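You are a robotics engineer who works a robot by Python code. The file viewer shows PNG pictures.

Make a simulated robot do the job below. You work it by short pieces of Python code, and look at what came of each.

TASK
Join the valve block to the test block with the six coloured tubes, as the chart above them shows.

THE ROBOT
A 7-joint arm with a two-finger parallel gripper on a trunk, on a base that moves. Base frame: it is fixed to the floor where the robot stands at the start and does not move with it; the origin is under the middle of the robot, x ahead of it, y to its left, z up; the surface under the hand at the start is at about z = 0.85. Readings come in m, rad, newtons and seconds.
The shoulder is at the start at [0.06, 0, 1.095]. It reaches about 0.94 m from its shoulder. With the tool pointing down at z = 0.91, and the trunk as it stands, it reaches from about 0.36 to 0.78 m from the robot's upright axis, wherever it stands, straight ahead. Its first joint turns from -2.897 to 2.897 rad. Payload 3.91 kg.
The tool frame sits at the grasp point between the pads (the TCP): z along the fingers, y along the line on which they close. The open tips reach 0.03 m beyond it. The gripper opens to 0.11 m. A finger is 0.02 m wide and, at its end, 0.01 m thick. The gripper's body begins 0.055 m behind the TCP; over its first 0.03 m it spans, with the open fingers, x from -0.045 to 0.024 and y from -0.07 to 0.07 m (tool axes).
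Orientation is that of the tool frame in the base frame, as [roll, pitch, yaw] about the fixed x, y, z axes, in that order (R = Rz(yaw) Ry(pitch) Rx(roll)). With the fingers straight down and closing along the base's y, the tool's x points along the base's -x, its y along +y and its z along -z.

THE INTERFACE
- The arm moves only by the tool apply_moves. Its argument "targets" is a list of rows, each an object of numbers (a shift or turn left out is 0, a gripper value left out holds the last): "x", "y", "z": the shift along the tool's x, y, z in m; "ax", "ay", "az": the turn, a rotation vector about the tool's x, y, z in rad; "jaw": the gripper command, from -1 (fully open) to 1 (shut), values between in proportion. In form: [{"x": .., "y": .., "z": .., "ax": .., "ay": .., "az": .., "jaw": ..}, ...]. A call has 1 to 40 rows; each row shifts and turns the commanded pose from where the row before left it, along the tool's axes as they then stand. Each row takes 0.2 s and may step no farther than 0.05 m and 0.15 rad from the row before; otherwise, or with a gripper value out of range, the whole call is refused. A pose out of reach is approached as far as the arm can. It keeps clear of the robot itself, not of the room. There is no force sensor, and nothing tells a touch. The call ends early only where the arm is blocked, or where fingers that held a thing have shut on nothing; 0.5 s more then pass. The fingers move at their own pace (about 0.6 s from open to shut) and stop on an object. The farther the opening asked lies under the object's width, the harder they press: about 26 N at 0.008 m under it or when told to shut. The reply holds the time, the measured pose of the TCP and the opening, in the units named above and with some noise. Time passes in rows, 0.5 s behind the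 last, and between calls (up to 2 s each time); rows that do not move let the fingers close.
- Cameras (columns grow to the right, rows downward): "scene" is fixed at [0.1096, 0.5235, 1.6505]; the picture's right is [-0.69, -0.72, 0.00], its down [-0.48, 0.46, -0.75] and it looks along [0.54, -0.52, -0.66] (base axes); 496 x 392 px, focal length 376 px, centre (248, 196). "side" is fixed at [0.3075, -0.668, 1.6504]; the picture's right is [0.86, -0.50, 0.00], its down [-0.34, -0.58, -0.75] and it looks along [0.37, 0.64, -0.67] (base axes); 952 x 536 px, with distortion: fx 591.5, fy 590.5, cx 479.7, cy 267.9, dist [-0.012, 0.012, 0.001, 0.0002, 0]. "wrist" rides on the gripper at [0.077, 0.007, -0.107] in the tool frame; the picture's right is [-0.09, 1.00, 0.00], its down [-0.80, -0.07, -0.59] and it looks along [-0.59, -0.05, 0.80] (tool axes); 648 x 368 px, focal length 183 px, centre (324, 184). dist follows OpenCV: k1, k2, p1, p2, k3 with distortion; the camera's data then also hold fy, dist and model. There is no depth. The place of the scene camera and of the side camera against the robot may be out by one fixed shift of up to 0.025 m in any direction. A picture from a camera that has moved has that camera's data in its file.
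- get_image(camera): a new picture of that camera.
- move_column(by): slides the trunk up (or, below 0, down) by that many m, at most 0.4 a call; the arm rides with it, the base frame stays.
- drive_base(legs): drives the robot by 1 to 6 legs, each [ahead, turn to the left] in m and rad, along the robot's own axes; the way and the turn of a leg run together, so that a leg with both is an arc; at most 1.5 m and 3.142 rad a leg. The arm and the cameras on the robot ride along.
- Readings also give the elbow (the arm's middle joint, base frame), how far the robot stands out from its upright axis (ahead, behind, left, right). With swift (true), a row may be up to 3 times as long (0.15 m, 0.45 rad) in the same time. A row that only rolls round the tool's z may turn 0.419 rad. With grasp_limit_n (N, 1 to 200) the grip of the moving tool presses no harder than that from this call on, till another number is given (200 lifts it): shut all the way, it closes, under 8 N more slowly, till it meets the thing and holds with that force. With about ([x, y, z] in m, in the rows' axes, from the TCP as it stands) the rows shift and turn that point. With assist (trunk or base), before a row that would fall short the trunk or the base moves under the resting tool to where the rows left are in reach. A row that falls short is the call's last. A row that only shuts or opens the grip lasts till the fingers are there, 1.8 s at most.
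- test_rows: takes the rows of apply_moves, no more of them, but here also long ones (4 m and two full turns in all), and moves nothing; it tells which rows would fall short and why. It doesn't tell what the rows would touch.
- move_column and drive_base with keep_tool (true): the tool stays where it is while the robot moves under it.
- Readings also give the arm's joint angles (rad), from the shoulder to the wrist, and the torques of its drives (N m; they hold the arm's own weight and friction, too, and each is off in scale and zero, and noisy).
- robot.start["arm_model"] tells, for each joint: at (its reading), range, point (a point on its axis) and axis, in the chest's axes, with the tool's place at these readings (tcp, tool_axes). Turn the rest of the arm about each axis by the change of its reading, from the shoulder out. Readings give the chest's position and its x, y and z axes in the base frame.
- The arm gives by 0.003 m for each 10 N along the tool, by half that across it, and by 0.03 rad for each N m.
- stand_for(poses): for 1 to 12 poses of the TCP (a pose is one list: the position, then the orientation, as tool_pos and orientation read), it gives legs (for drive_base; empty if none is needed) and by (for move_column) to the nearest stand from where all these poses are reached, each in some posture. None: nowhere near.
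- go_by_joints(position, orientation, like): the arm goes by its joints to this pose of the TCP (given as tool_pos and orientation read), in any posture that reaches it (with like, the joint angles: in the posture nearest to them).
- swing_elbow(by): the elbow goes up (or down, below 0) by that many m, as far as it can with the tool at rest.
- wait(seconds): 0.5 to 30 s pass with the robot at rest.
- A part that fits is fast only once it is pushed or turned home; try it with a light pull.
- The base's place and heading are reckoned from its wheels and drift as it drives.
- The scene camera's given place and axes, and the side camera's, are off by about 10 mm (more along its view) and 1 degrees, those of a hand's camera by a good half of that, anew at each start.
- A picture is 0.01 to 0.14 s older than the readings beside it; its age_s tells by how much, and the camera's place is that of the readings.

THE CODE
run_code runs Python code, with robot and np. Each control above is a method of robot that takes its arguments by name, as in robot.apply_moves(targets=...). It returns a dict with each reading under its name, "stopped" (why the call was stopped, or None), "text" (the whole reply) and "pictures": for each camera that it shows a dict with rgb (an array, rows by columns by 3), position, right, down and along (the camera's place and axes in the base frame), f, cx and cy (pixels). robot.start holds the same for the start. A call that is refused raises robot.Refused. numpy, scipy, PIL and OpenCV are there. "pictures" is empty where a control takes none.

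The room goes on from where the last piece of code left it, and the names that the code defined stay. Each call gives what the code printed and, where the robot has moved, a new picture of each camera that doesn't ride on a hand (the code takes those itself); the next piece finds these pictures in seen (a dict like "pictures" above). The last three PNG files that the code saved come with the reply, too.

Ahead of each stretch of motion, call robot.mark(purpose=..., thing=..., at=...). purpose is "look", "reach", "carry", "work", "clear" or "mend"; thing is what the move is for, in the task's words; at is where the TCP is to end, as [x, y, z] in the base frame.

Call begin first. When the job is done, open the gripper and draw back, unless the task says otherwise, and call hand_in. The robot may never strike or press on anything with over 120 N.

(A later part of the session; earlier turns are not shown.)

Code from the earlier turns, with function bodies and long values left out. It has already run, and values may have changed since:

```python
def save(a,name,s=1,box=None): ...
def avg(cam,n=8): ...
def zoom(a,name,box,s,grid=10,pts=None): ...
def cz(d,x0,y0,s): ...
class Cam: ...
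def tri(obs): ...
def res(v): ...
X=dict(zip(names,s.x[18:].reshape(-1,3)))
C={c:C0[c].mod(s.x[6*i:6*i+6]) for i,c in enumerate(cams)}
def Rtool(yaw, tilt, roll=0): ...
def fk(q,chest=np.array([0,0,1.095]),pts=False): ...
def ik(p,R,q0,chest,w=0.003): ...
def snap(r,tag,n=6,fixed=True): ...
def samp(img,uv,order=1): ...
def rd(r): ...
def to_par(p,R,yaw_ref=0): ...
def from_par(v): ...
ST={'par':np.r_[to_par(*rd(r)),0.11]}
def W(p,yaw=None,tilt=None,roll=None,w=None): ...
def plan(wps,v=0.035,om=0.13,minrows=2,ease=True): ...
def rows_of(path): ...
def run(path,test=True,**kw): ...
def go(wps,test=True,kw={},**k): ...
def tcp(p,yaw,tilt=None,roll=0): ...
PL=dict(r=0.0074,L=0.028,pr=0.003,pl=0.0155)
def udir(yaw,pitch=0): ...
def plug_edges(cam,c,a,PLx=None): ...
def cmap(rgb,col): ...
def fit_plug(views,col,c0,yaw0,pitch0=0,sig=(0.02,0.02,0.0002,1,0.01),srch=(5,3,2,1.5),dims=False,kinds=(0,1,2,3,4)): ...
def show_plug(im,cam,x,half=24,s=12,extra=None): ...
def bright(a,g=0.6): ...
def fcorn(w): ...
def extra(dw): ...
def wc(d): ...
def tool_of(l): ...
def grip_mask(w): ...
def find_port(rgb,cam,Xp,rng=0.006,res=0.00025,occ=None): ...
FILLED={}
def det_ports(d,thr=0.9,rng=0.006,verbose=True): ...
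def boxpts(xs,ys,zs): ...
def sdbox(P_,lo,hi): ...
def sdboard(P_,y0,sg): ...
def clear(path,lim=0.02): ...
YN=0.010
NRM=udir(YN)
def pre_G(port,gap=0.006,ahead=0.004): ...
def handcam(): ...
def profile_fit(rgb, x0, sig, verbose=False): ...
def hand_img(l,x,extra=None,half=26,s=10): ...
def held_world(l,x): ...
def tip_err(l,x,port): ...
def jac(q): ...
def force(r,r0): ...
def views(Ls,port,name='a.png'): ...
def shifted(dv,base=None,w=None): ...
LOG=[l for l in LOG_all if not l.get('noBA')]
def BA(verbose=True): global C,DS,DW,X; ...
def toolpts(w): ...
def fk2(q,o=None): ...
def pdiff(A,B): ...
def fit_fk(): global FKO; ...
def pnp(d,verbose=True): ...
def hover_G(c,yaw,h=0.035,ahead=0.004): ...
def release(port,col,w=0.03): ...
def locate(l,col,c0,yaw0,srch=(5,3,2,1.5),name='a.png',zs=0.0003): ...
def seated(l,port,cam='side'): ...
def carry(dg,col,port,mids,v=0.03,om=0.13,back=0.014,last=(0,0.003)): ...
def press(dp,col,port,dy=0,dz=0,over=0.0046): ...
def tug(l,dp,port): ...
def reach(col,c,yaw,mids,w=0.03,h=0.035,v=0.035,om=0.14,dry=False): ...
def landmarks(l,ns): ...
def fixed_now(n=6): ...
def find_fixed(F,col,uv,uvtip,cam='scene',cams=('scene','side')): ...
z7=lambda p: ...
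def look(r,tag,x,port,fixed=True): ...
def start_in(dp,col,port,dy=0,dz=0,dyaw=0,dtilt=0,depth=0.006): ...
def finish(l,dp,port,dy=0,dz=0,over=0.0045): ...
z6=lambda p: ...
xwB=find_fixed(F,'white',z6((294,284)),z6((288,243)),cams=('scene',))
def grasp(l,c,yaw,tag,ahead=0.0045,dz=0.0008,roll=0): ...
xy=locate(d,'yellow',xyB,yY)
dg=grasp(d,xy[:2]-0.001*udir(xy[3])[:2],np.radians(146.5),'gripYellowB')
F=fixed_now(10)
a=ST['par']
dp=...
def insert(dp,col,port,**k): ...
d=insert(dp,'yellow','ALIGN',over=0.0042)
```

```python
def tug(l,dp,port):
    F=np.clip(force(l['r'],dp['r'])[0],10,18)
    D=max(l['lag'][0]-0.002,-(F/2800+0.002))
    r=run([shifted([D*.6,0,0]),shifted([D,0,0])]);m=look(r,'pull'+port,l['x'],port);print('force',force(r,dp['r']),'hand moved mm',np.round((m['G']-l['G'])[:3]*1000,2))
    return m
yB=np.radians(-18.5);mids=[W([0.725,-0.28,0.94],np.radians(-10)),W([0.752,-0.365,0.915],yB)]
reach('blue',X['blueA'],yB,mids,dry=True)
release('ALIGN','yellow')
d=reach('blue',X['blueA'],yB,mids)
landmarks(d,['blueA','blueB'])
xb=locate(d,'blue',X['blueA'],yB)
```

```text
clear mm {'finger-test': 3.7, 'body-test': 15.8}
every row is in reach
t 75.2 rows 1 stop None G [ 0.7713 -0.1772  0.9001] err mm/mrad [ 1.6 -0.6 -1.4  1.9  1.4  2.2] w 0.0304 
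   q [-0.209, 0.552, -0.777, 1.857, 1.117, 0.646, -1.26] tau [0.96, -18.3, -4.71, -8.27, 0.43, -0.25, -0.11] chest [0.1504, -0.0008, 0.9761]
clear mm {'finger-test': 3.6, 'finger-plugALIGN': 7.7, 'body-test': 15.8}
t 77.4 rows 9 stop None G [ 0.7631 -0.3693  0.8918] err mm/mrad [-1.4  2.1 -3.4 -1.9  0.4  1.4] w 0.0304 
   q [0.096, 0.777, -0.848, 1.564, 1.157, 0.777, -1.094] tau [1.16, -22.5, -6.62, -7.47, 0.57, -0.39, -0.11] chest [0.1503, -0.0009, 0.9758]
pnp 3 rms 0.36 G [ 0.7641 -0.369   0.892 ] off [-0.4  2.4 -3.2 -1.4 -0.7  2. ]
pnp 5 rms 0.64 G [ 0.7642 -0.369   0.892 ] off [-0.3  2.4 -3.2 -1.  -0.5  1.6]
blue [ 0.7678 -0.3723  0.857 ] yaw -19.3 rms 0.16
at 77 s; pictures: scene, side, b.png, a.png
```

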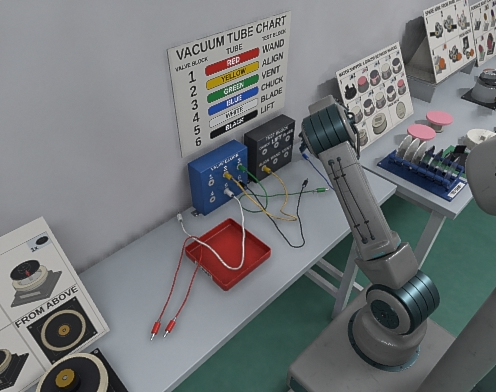

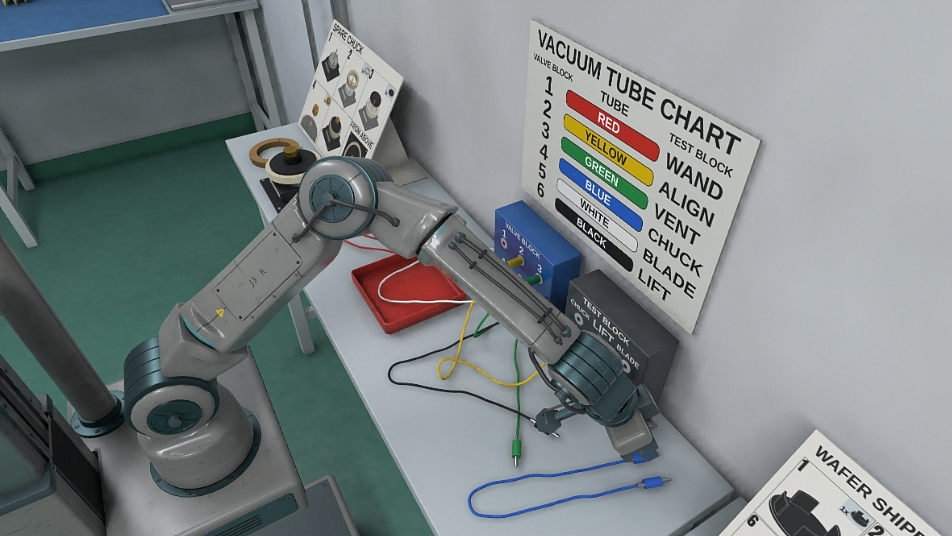

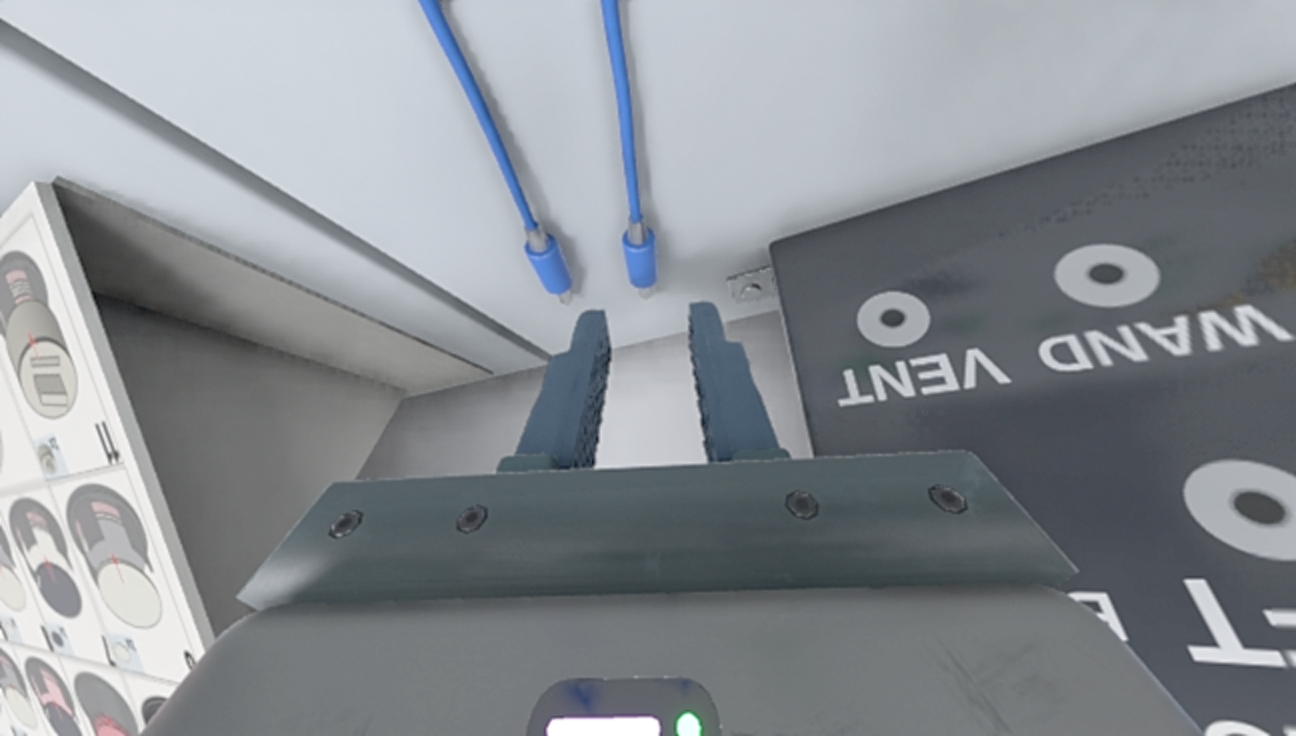

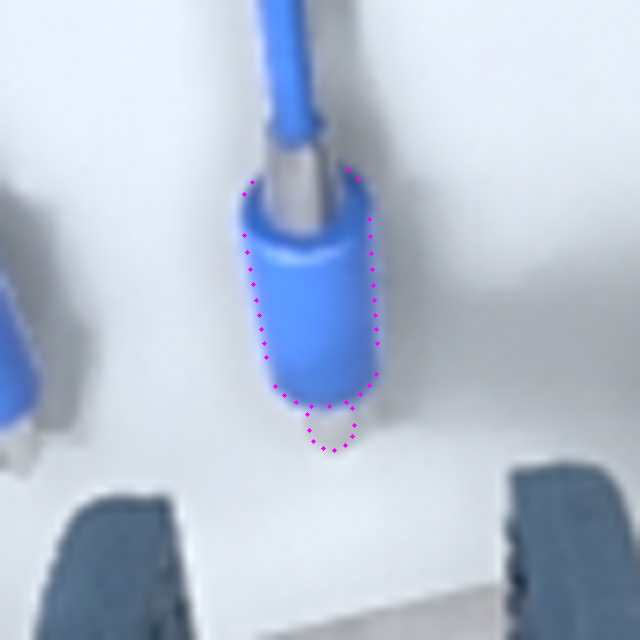

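```python
dg=grasp(d,xb,xb[3],'gripBlueA',ahead=0.005)
assert 0.0115<dg['r']['width']<0.0138
a=ST['par']
dp=carry(dg,'blue','CHUCK',[W(a[:3]+[-0.006,0.001,0.035]),W([0.725,-0.31,1.0],np.radians(-5)),W([0.722,-0.21,0.995],YN)],last=(-0.003,0.004))
```

```text
clear mm {'body-test': 19.7, 'finger-table': 4.1}
t 78.7 rows 4 stop None G [ 0.7647 -0.3733  0.8617] err mm/mrad [ 1.3 -0.3  0.1  1.9  0.4  2.2] w 0.0304 
   q [0.129, 0.812, -0.798, 1.583, 1.213, 0.721, -1.147] tau [0.83, -23.31, -6.66, -7.26, 0.55, -0.39, -0.12] chest [0.1502, -0.0009, 0.9758]
pnp 2 rms 0.26 G [ 0.7637 -0.3732  0.8597] off [ 0.3 -0.2 -1.9  1.   0.4  1.6]
corr [-0.0006  0.0026 -0.0017]
t 79.3 rows 2 stop None G [ 0.7631 -0.3718  0.8593] err mm/mrad [ 0.3 -1.4 -0.6  1.9  0.4  2.2] w 0.0125 
   q [0.126, 0.808, -0.794, 1.595, 1.218, 0.712, -1.154] tau [0.66, -23.58, -6.71, -7.48, 0.38, -0.11, -0.08] chest [0.1503, -0.0009, 0.9758]
pnp 2 rms 0.18 G [ 0.7626 -0.3706  0.8578] off [-0.2 -0.3 -2.1  0.9  0.3  1.8]
prior [ 0.0055  0.0002 -0.0006] in hand [ 0.0052 -0.0008 -0.0015]
clear mm {'finger-table': 2.4}
t 82.4 rows 13 stop None G [ 0.7475 -0.1782  0.9668] err mm/mrad [-0.5 -1.9 -1.2  0.9 -0.6  2.2] w 0.0125 
   q [-0.316, 0.426, -0.908, 1.85, 0.923, 0.73, -1.1] tau [0.39, -15.86, -4.06, -8.6, 0.58, -0.38, -0.12] chest [0.1502, -0.0009, 0.9759]
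pnp 6 rms 0.24 G [ 0.7476 -0.1771  0.9659] off [-0.4 -0.8 -2.1  1.4 -0.5  1.1]
in hand [ 0.0054 -0.0008 -0.0133]
tip rel port mm [-5.28 -0.72  0.04] yaw,pitch deg [ 0.08 -0.79]
at 82 s; pictures: scene, side, b.png, a.png, c.png
```

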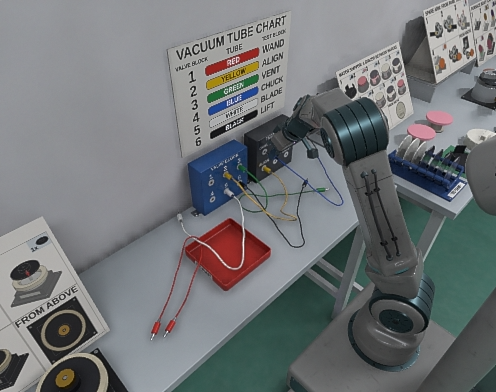

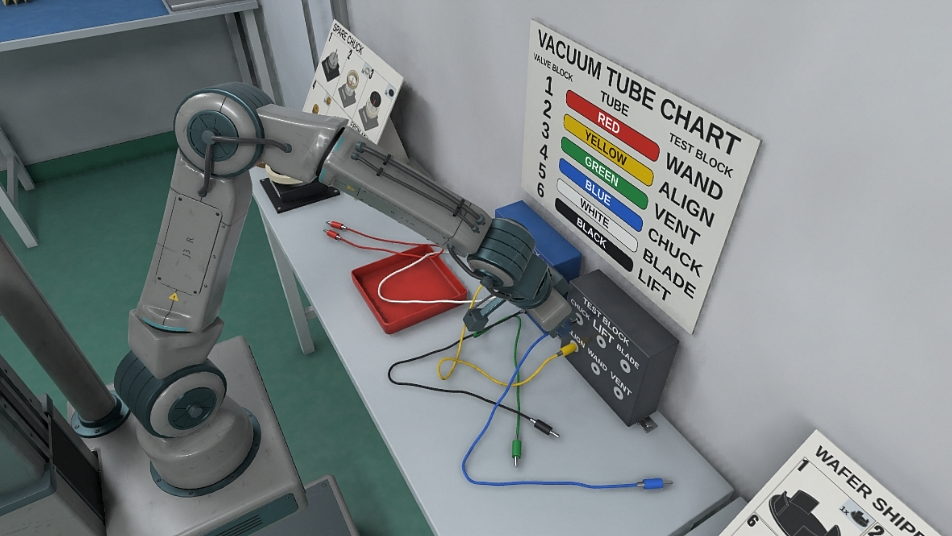

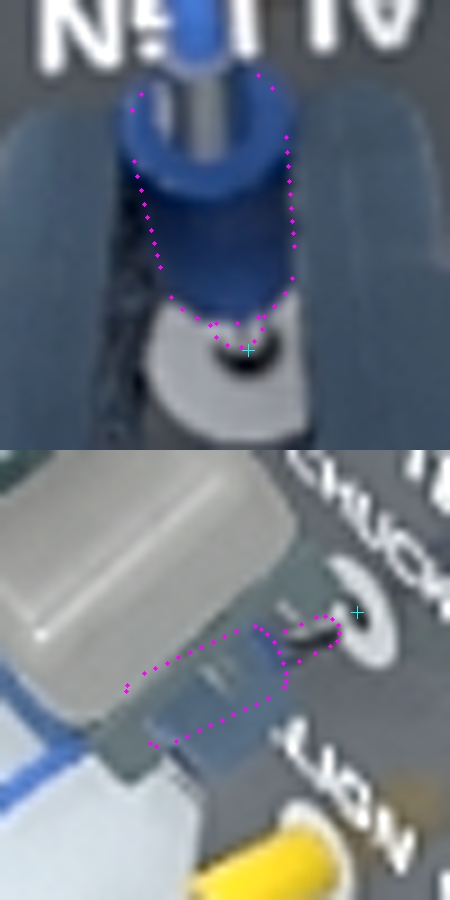

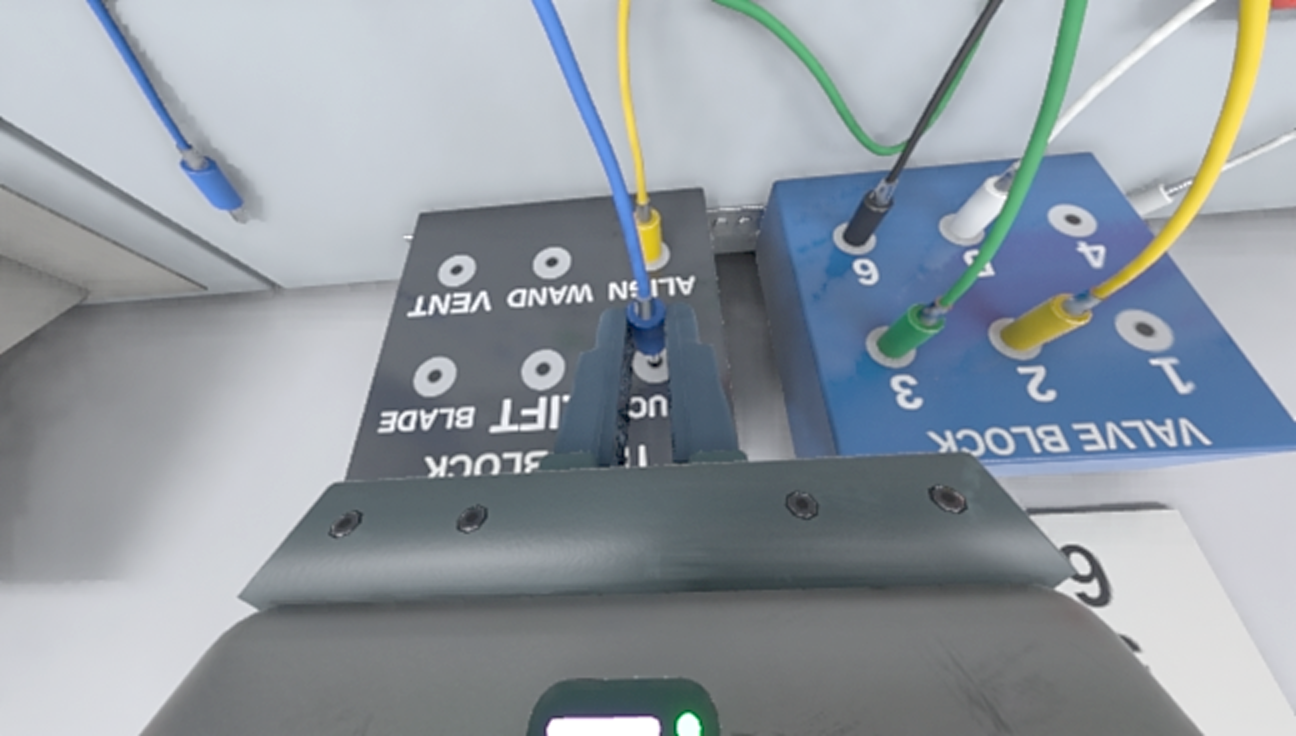

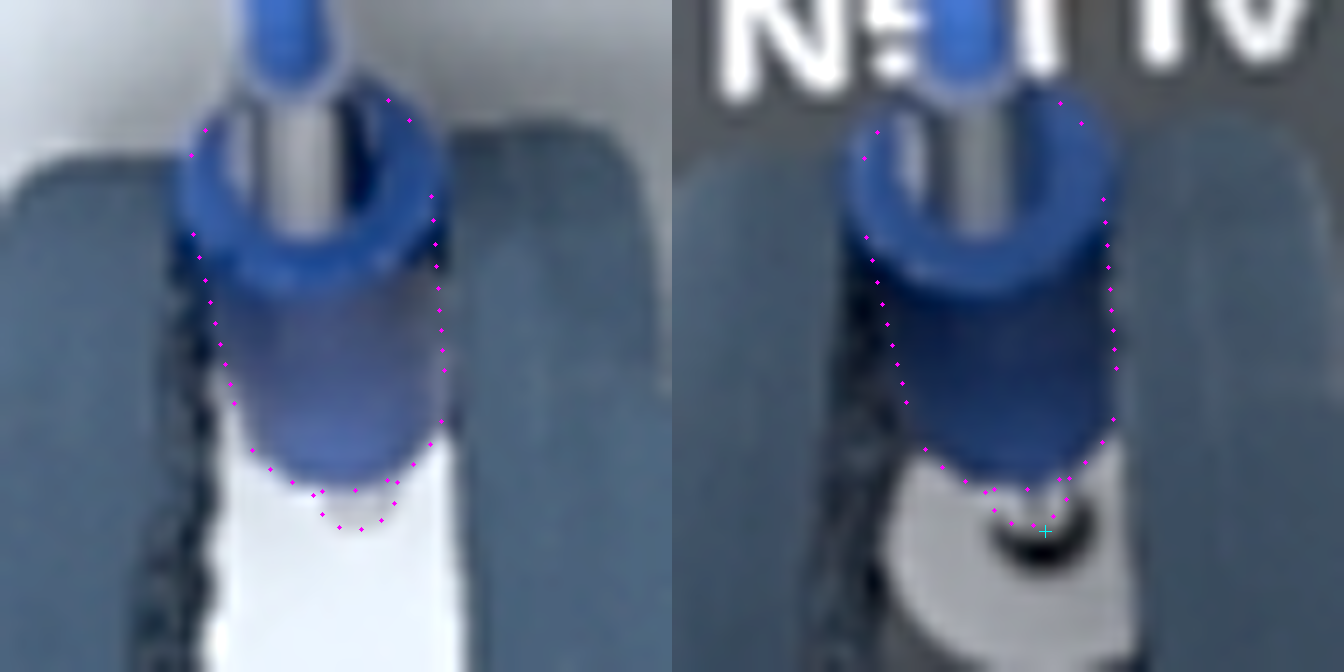

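```python
for p_ in FILLED: seated(dp,p_,'wrist')
xbB=locate(dp,'blue',X['blueB'],np.radians(-25),name=None)
d=insert(dp,'blue','CHUCK',dy=-0.0002,over=0.0045)
```

```text
6 black gap mm 0.57 rms 0.13
5 white gap mm 0.82 rms 0.32
3 green gap mm 1.0 rms 0.25
2 yellow gap mm 1.49 rms 0.26
ALIGN yellow gap mm 2.26 rms 0.26
blue [ 0.7538 -0.4107  0.857 ] yaw -26.7 rms 0.16
push 25.0 0.5 -0.3
t 83.8 rows 6 stop None G [ 0.7691 -0.1772  0.9664] err mm/mrad [ -3.8  -1.6  -1.3   4.4 -11.6   3.1] w 0.0125 
   q [-0.291, 0.483, -0.888, 1.768, 0.922, 0.77, -1.059] tau [0.05, -17.6, -3.27, -13.55, 2.41, -2.39, -0.1] chest [0.1489, -0.0, 0.9756]
pnp 6 rms 0.28 G [ 0.7685 -0.1765  0.9658] off [ -4.4  -0.9  -1.8   4.6 -12.    3.2]
in hand [ 0.0054 -0.0008 -0.007 ]
tip rel port mm [15.63 -0.21 -0.2 ] yaw,pitch deg [ 0.27 -1.09]
force [11.6471 -2.2565  2.8612]
t 84.6 rows 2 stop None G [ 0.7689 -0.1763  0.9655] err mm/mrad [ 2.2 -0.7 -2.1  0.3  4.4 -2.2] w 0.0125 
   q [-0.293, 0.469, -0.883, 1.789, 0.934, 0.744, -1.075] tau [0.75, -15.8, -3.44, -6.54, 0.05, 0.43, -0.11] chest [0.1509, 0.0001, 0.9747]
pnp 6 rms 0.27 G [ 0.7683 -0.1762  0.9655] off [ 1.5 -0.6 -2.2  1.4  3.4 -2. ]
in hand [ 0.0053 -0.0008 -0.004 ]
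tip rel port mm [15.43 -0.07  0.09] yaw,pitch deg [ 0.08 -0.03]
force [-5.2557  1.7784 -0.4071] hand moved mm [-0.21  0.25 -0.35]
at 85 s; pictures: scene, side, a.png
```

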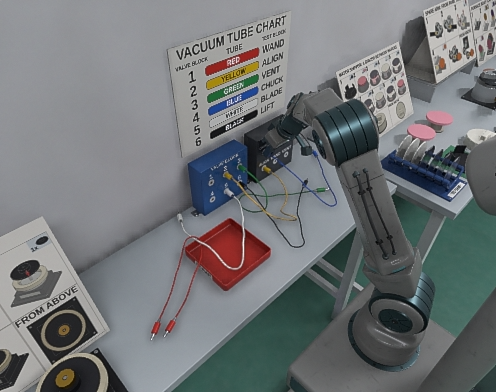

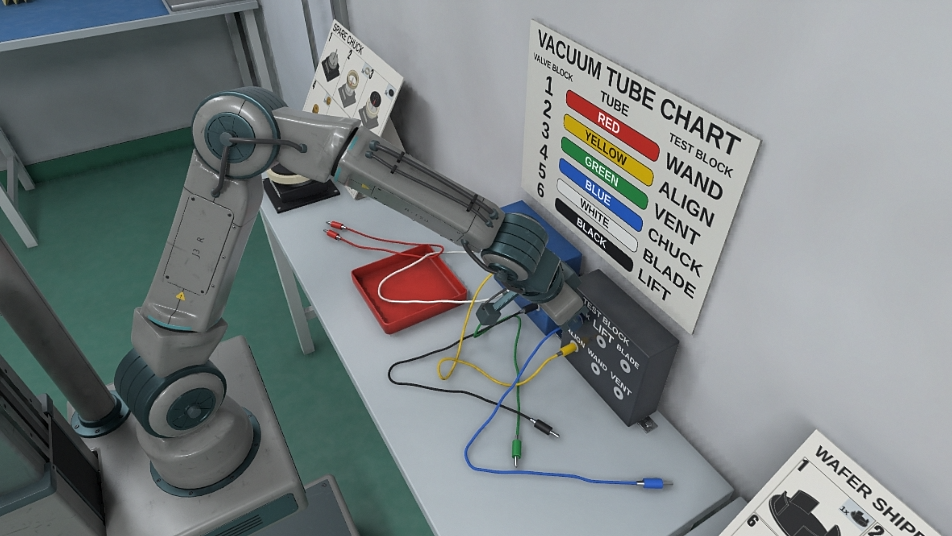

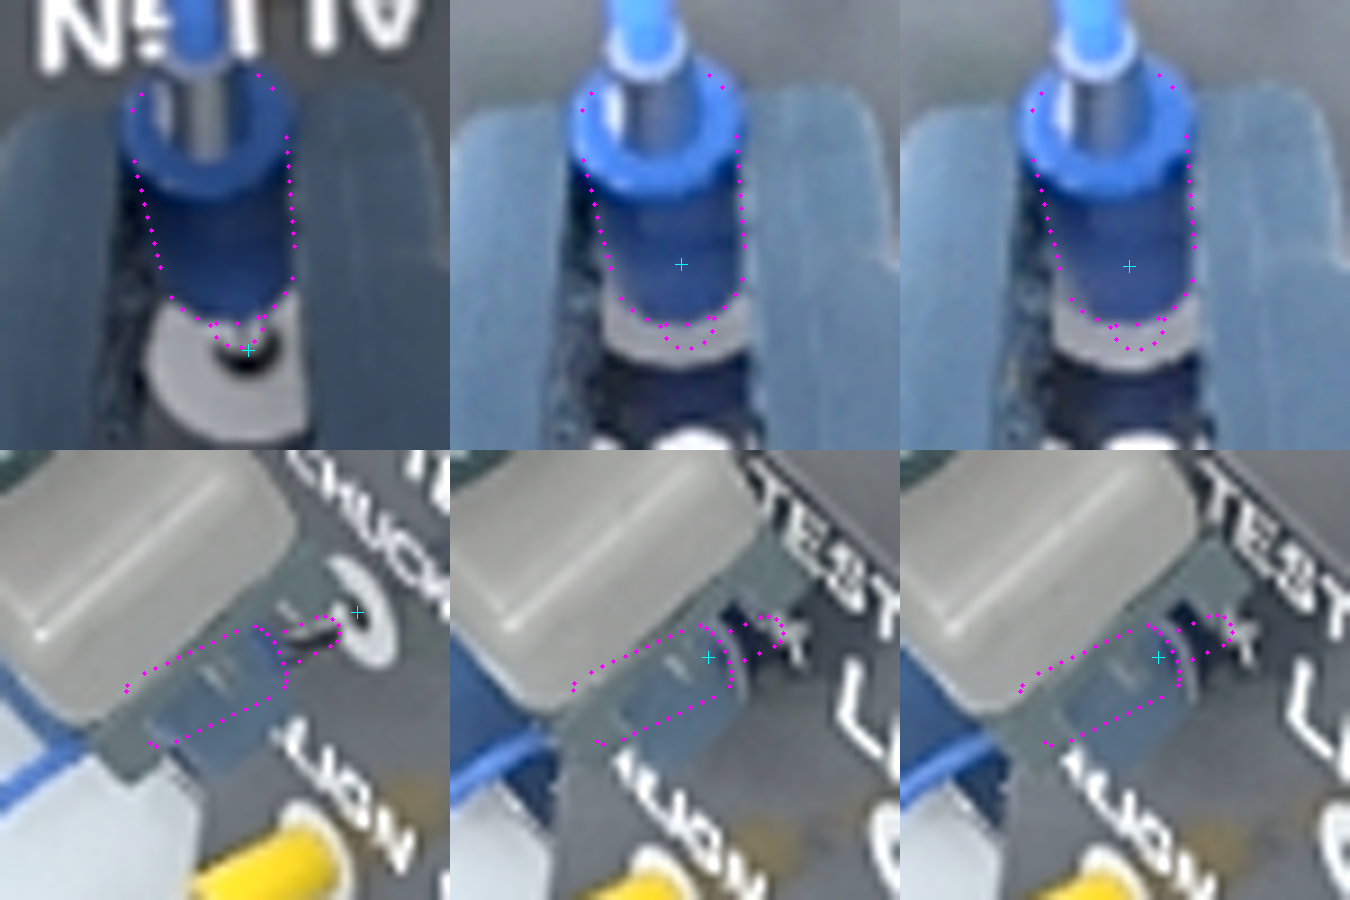

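```python
def seat_views(l,ports,cams=('wrist','side'),name='a.png'):
    rows=[]
    for cam in cams:
        cm=wc(l) if cam=='wrist' else C[cam];h,s_={'wrist':(30,6),'side':(18,10),'scene':(10,18)}[cam]
        rows.append(np.hstack([show_plug(l[cam]['rgb'],cm,np.r_[X[p]-PL['L']/2*NRM,YN,0,PL['r'],PL['L'],1e-5,0.0001],h,s_,[cm.proj(X[p])]) for p in ports]))
    save(np.vstack(rows),name)
seat_views(dp,['6','5','3','2','ALIGN'],('wrist',))
lw=[l for l in LOG if l['tag']=='hovyellow'][-1]
save(np.hstack([show_plug(l['side']['rgb'],C['side'],np.r_[X[p]-PL['L']/2*NRM,YN,0,PL['r'],PL['L'],1e-5,0.0001],18,12,[C['side'].proj(X[p])]) for l,p in [(lw,'6'),(lw,'3'),(lw,'2'),(d,'ALIGN')]]),'b.png')
for l,p in [(lw,'6'),(lw,'3'),(lw,'2'),(d,'ALIGN')]: seated(l,p)
```

```text
6 black gap mm 0.44 rms 0.11
3 green gap mm 1.08 rms 0.18
2 yellow gap mm 0.94 rms 0.4
ALIGN yellow gap mm 0.72 rms 0.35
at 85 s; pictures: a.png, b.png
```

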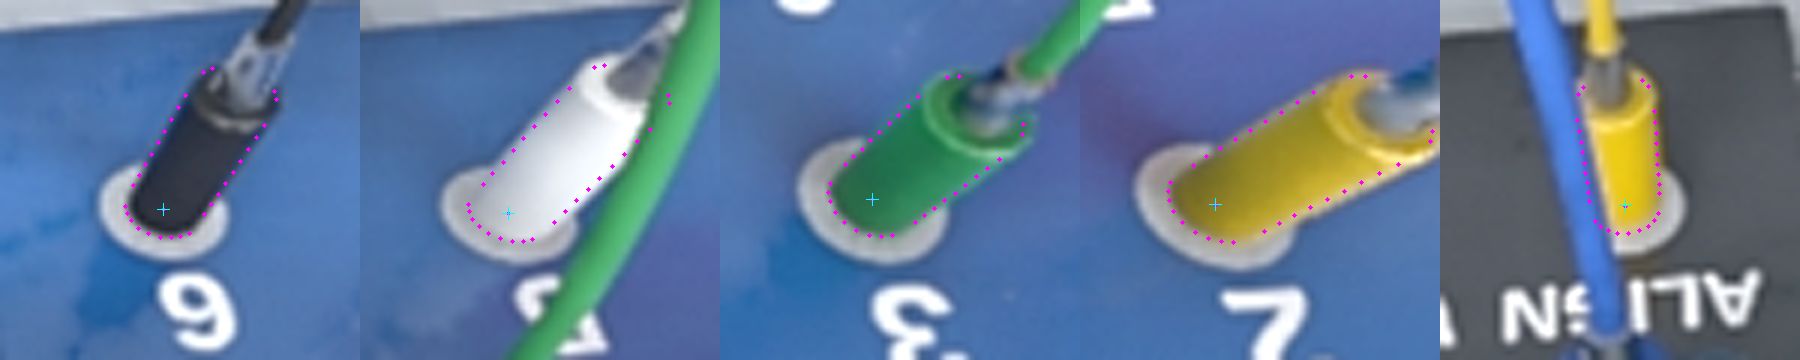

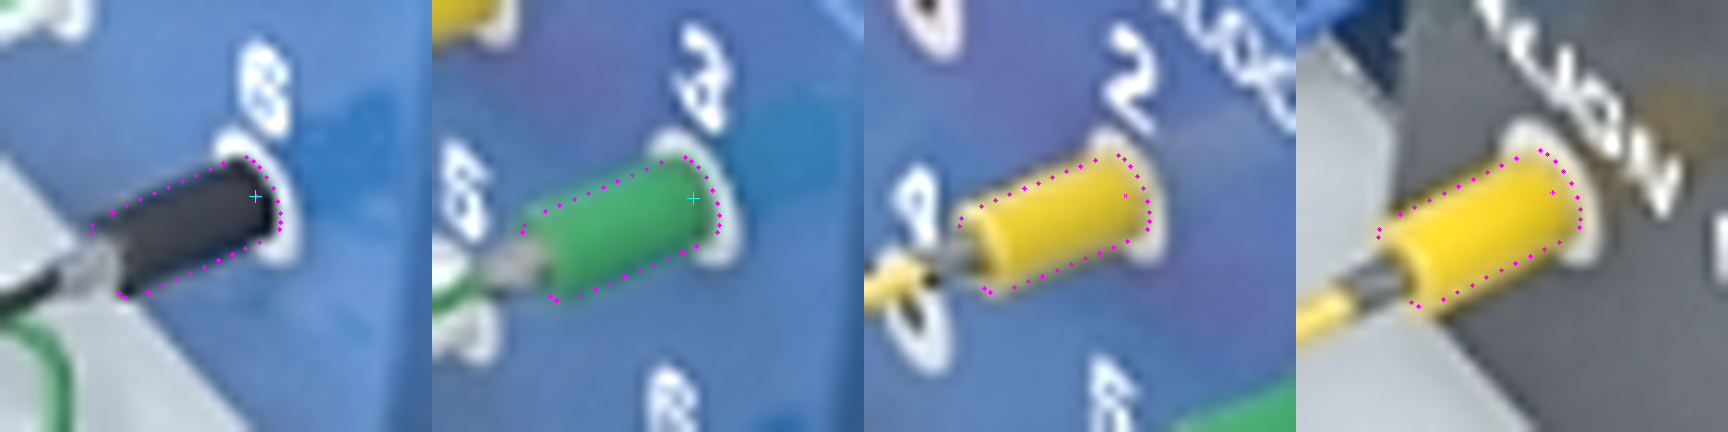

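```python
xbB=locate(d,'blue',xbB,xbB[3],name=None)
yB=xbB[3];mids=[W([0.73,-0.28,0.985],np.radians(-12)),W([0.745,-0.395,0.93],yB)]
reach('blue',xbB,yB,mids,dry=True)
release('CHUCK','blue')
d=reach('blue',xbB,yB,mids)
xb=locate(d,'blue',xbB,yB)
```

```text
blue [ 0.7541 -0.4109  0.8571] yaw -31.3 rms 0.13
clear mm {'finger-test': 6.6}
every row is in reach
t 85.1 rows 1 stop None G [ 0.7676 -0.1766  0.9649] err mm/mrad [ 0.8 -1.  -2.7  2.8  5.4 -1.4] w 0.0293 
   q [-0.293, 0.468, -0.881, 1.794, 0.937, 0.738, -1.082] tau [0.87, -16.44, -4.93, -9.1, 0.31, -0.2, -0.06] chest [0.1506, 0.0002, 0.9747]
clear mm {'finger-test': 6.4, 'finger-plugCHUCK': 8.0}
t 87.8 rows 11 stop None G [ 0.7503 -0.4094  0.8922] err mm/mrad [-0.4 -0.6 -3.  -4.7 -0.6  1.4] w 0.0293 
   q [0.103, 0.826, -0.913, 1.527, 1.131, 0.745, -0.869] tau [0.26, -23.8, -7.73, -7.3, 0.47, -0.56, -0.12] chest [0.1504, 0.0001, 0.9746]
pnp 2 rms 0.31 G [ 0.7507 -0.4092  0.8924] off [ 0.  -0.4 -2.8 -4.9 -1.3  1.8]
blue [ 0.7537 -0.411   0.8569] yaw -31.2 rms 0.21
at 88 s; pictures: scene, side, b.png, a.png
```

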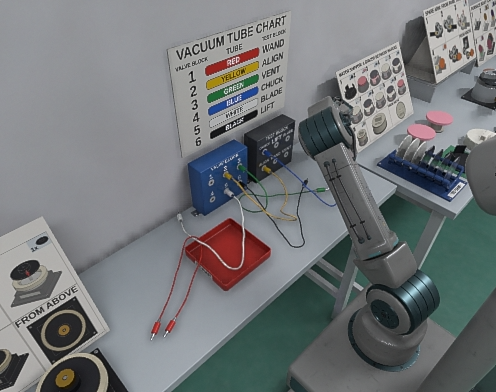

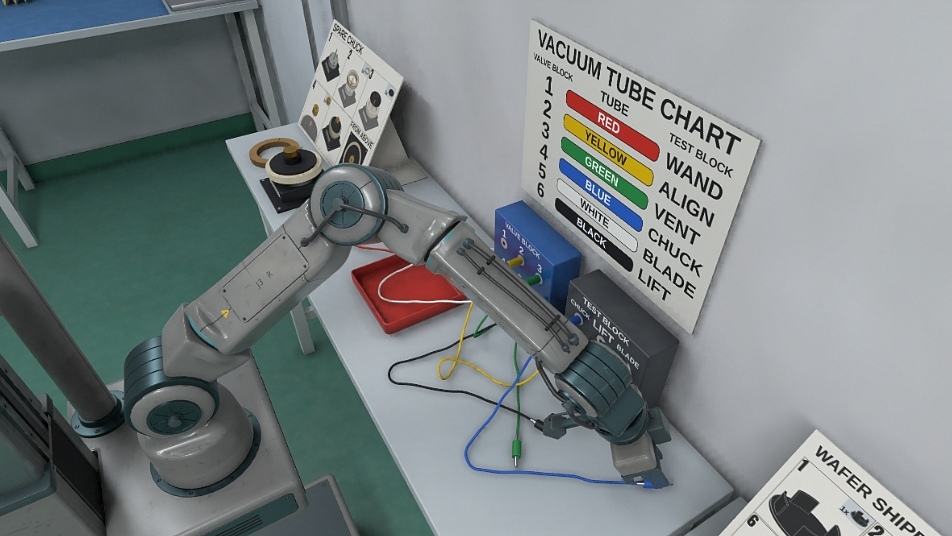

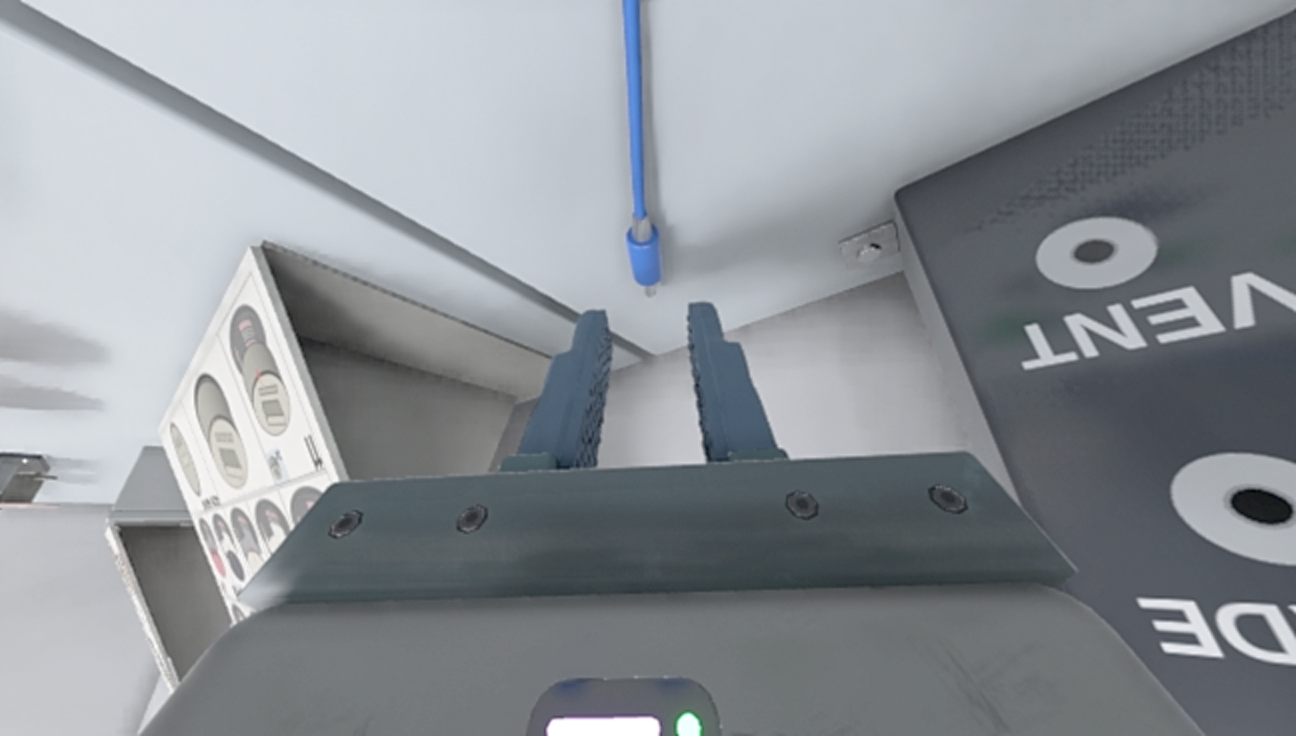

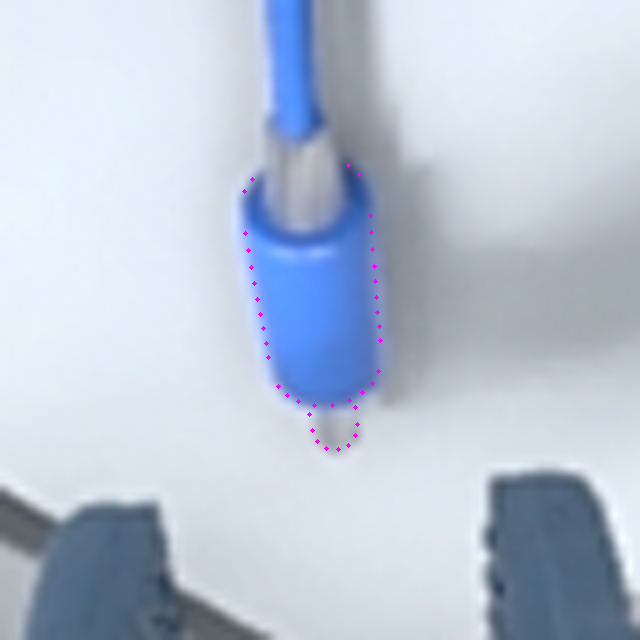

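```python
def blend(l):
    l['off'][:3]=0.5*l['off'][:3]+0.5*np.array([0,-0.0005,-0.0021])+[0,0,0.0004]
blend(d)
dg=grasp(d,xb,xb[3],'gripBlueB',ahead=0.005)
assert 0.0115<dg['r']['width']<0.0138
a=ST['par']
dp=carry(dg,'blue','4',[W(a[:3]+[-0.006,0,0.035]),W([0.695,-0.41,1.02],np.radians(-25)),W([0.655,-0.35,1.145],np.radians(-12)),W([0.645,-0.19,1.17],0),W([0.665,0.0,1.08],np.radians(5)),W([0.715,0.056,0.945],YN)],last=(0.005,0.006),v=0.034)
```

```text
clear mm {'finger-table': 3.0}
t 88.8 rows 4 stop None G [ 0.75   -0.408   0.8584] err mm/mrad [ 0.6  0.  -2.1 -5.9 -0.6  1.4] w 0.0293 
   q [0.131, 0.852, -0.85, 1.56, 1.187, 0.679, -0.935] tau [0.43, -24.22, -7.59, -7.16, 0.44, -0.48, -0.1] chest [0.1506, 0.0001, 0.9746]
pnp 1 rms 0.09 G [ 0.7503 -0.4082  0.8571] off [ 0.9 -0.2 -3.3 -4.8 -0.7  1.4]
t 89.4 rows 1 stop None G [ 0.7511 -0.4089  0.8595] err mm/mrad [ 1.7 -1.  -1.   5.6 -0.6  2.2] w 0.0127 
   q [0.134, 0.85, -0.848, 1.559, 1.187, 0.682, -0.944] tau [1.24, -23.5, -7.21, -7.63, 0.49, -0.44, -0.13] chest [0.1506, 0.0002, 0.9746]
pnp 1 rms 0.14 G [ 0.7502 -0.4082  0.8578] off [ 0.8 -0.3 -2.6  4.6 -1.   2.2]
prior [ 0.0044 -0.0006 -0.0006] in hand [ 0.004  -0.0006  0.0019]
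clear mm {'finger-table': 3.0}
t 95.7 rows 29 stop None G [0.7468 0.0431 0.8997] err mm/mrad [-0.3 -0.6 -3.   3.9 -0.6  0.5] w 0.0127 
   q [-0.391, 0.333, -0.351, 2.046, 0.283, 0.267, -0.175] tau [1.14, -16.44, -1.35, -7.87, 0.12, -0.82, -0.11] chest [0.1506, 0.0003, 0.9752]
pnp 1 rms 0.2 G [0.7472 0.0433 0.8998] off [ 0.1 -0.4 -2.9  3.7 -0.2  0.1]
in hand [ 0.0042 -0.0005 -0.0091]
tip rel port mm [-4.7  -0.23 -0.53] yaw,pitch deg [ 0.21 -0.54]
at 96 s; pictures: scene, side, b.png, a.png, c.png
```

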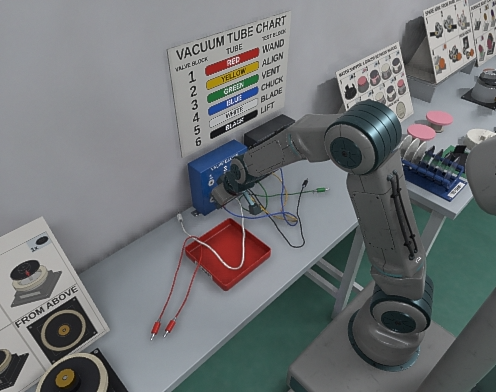

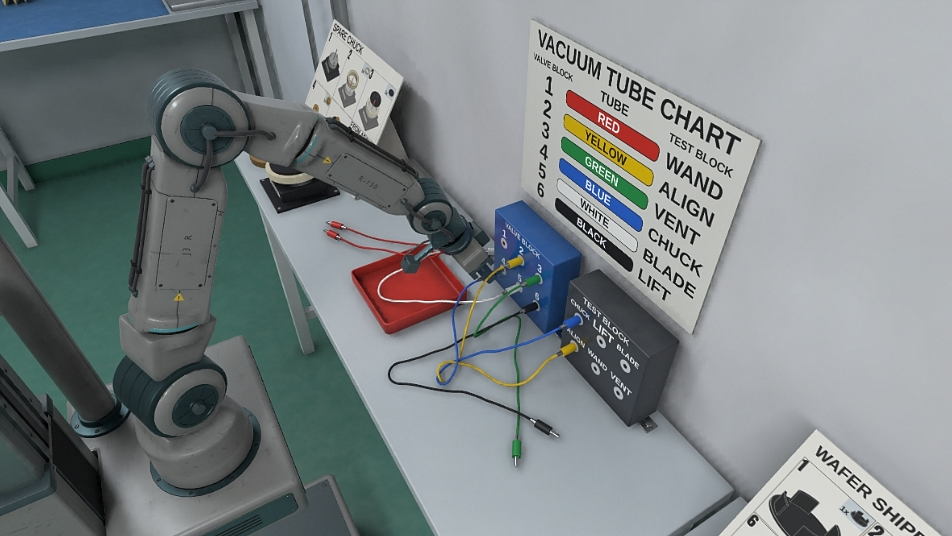

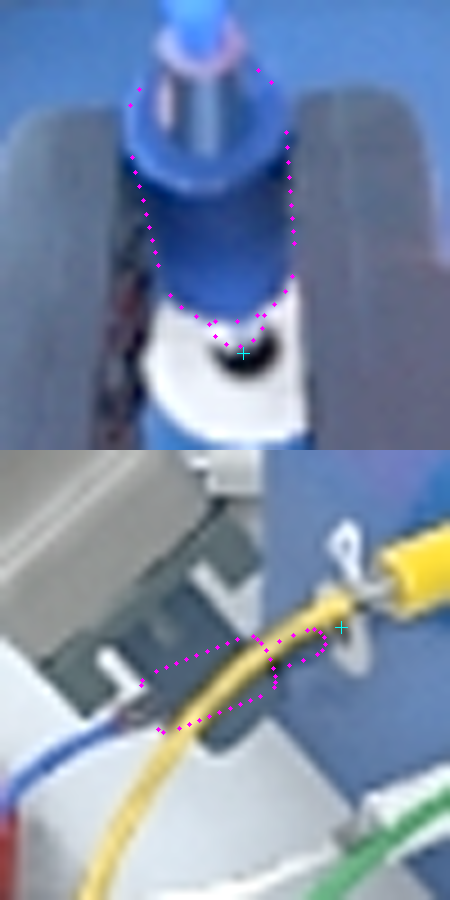

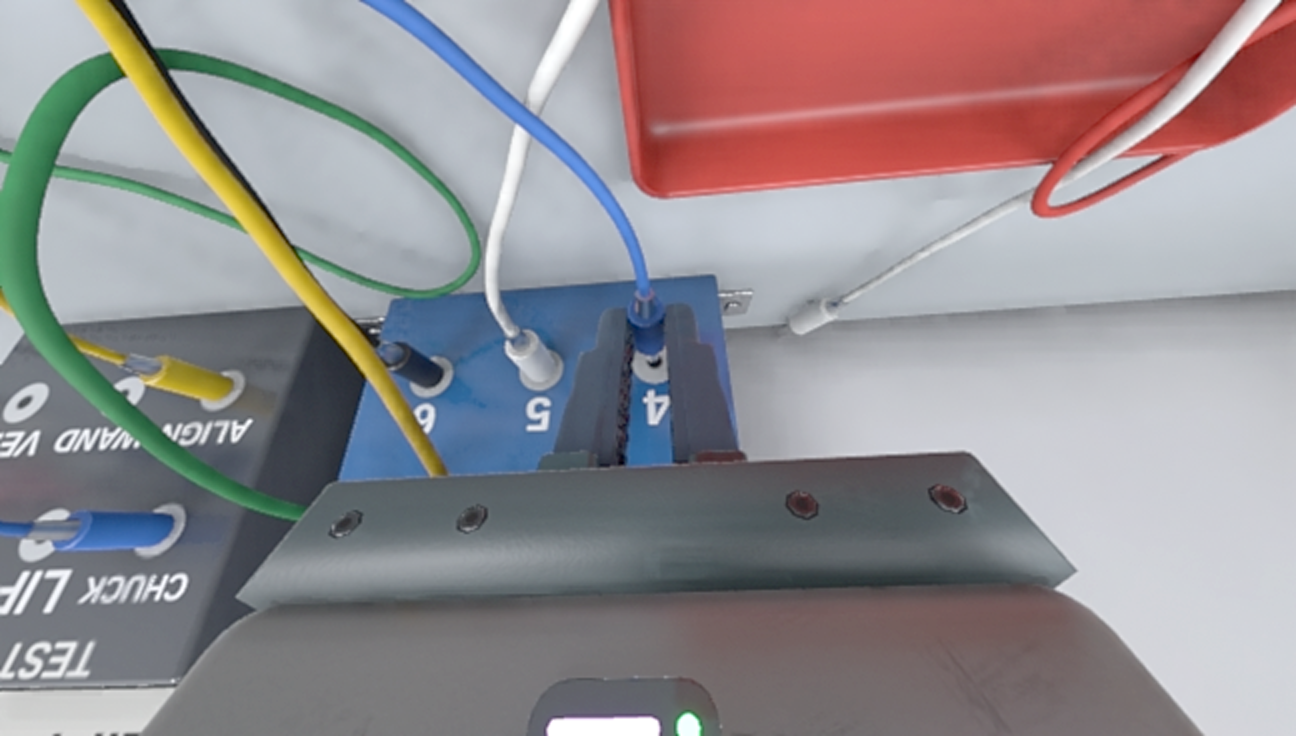

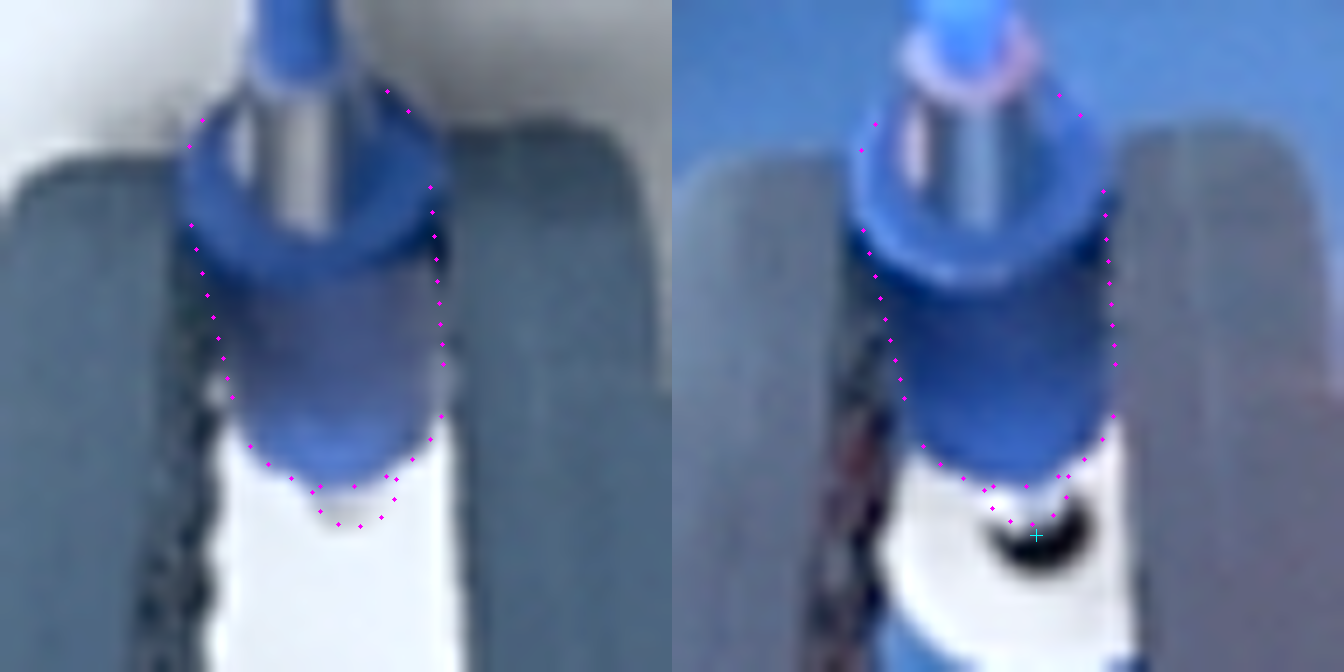

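```python
d=insert(dp,'blue','4',dy=0.0001,over=0.0047)
F=fixed_now()
zoom(F['scene'],'b.png',(130,170,300,370),6)
xwB=locate(dp,'white',xwB,xwB[3],name='c.png')
```

```text
push 25.1 0.3 0.2
t 97.2 rows 6 stop None G [0.7673 0.0432 0.9015] err mm/mrad [ -4.9  -1.   -1.4   2.9 -11.6   0.5] w 0.0127 
   q [-0.4, 0.382, -0.377, 1.965, 0.337, 0.321, -0.22] tau [2.12, -17.25, -3.12, -14.7, 0.21, -4.1, -0.08] chest [0.1476, -0.0002, 0.9752]
pnp 1 rms 0.17 G [0.7669 0.0436 0.9009] off [ -5.3  -0.6  -1.9   4.1 -12.2   1.8]
in hand [ 0.0045 -0.0005 -0.0088]
tip rel port mm [15.24 -0.1   0.26] yaw,pitch deg [ 0.24 -1.21]
force [17.122  -1.1007 -0.4653]
t 97.9 rows 2 stop None G [0.7673 0.0433 0.9011] err mm/mrad [ 2.3 -0.8 -1.8  4.3  1.4 -0.5] w 0.0127 
   q [-0.403, 0.374, -0.377, 1.983, 0.337, 0.298, -0.22] tau [1.27, -17.79, -1.99, -7.02, 0.08, -0.33, -0.11] chest [0.1501, -0.0005, 0.9748]
pnp 1 rms 0.17 G [0.7665 0.0435 0.9004] off [ 1.5 -0.7 -2.5  4.3  0.5  0.5]
in hand [ 0.0045 -0.0005 -0.0105]
tip rel port mm [14.87 -0.22  0.08] yaw,pitch deg [ 0.24 -0.58]
force [-4.8746 -0.9021  3.2503] hand moved mm [-0.46 -0.13 -0.53]
white [0.8257 0.1417 0.8572] yaw -33.1 rms 0.31
at 98 s; pictures: scene, side, a.png, b.png, c.png
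```

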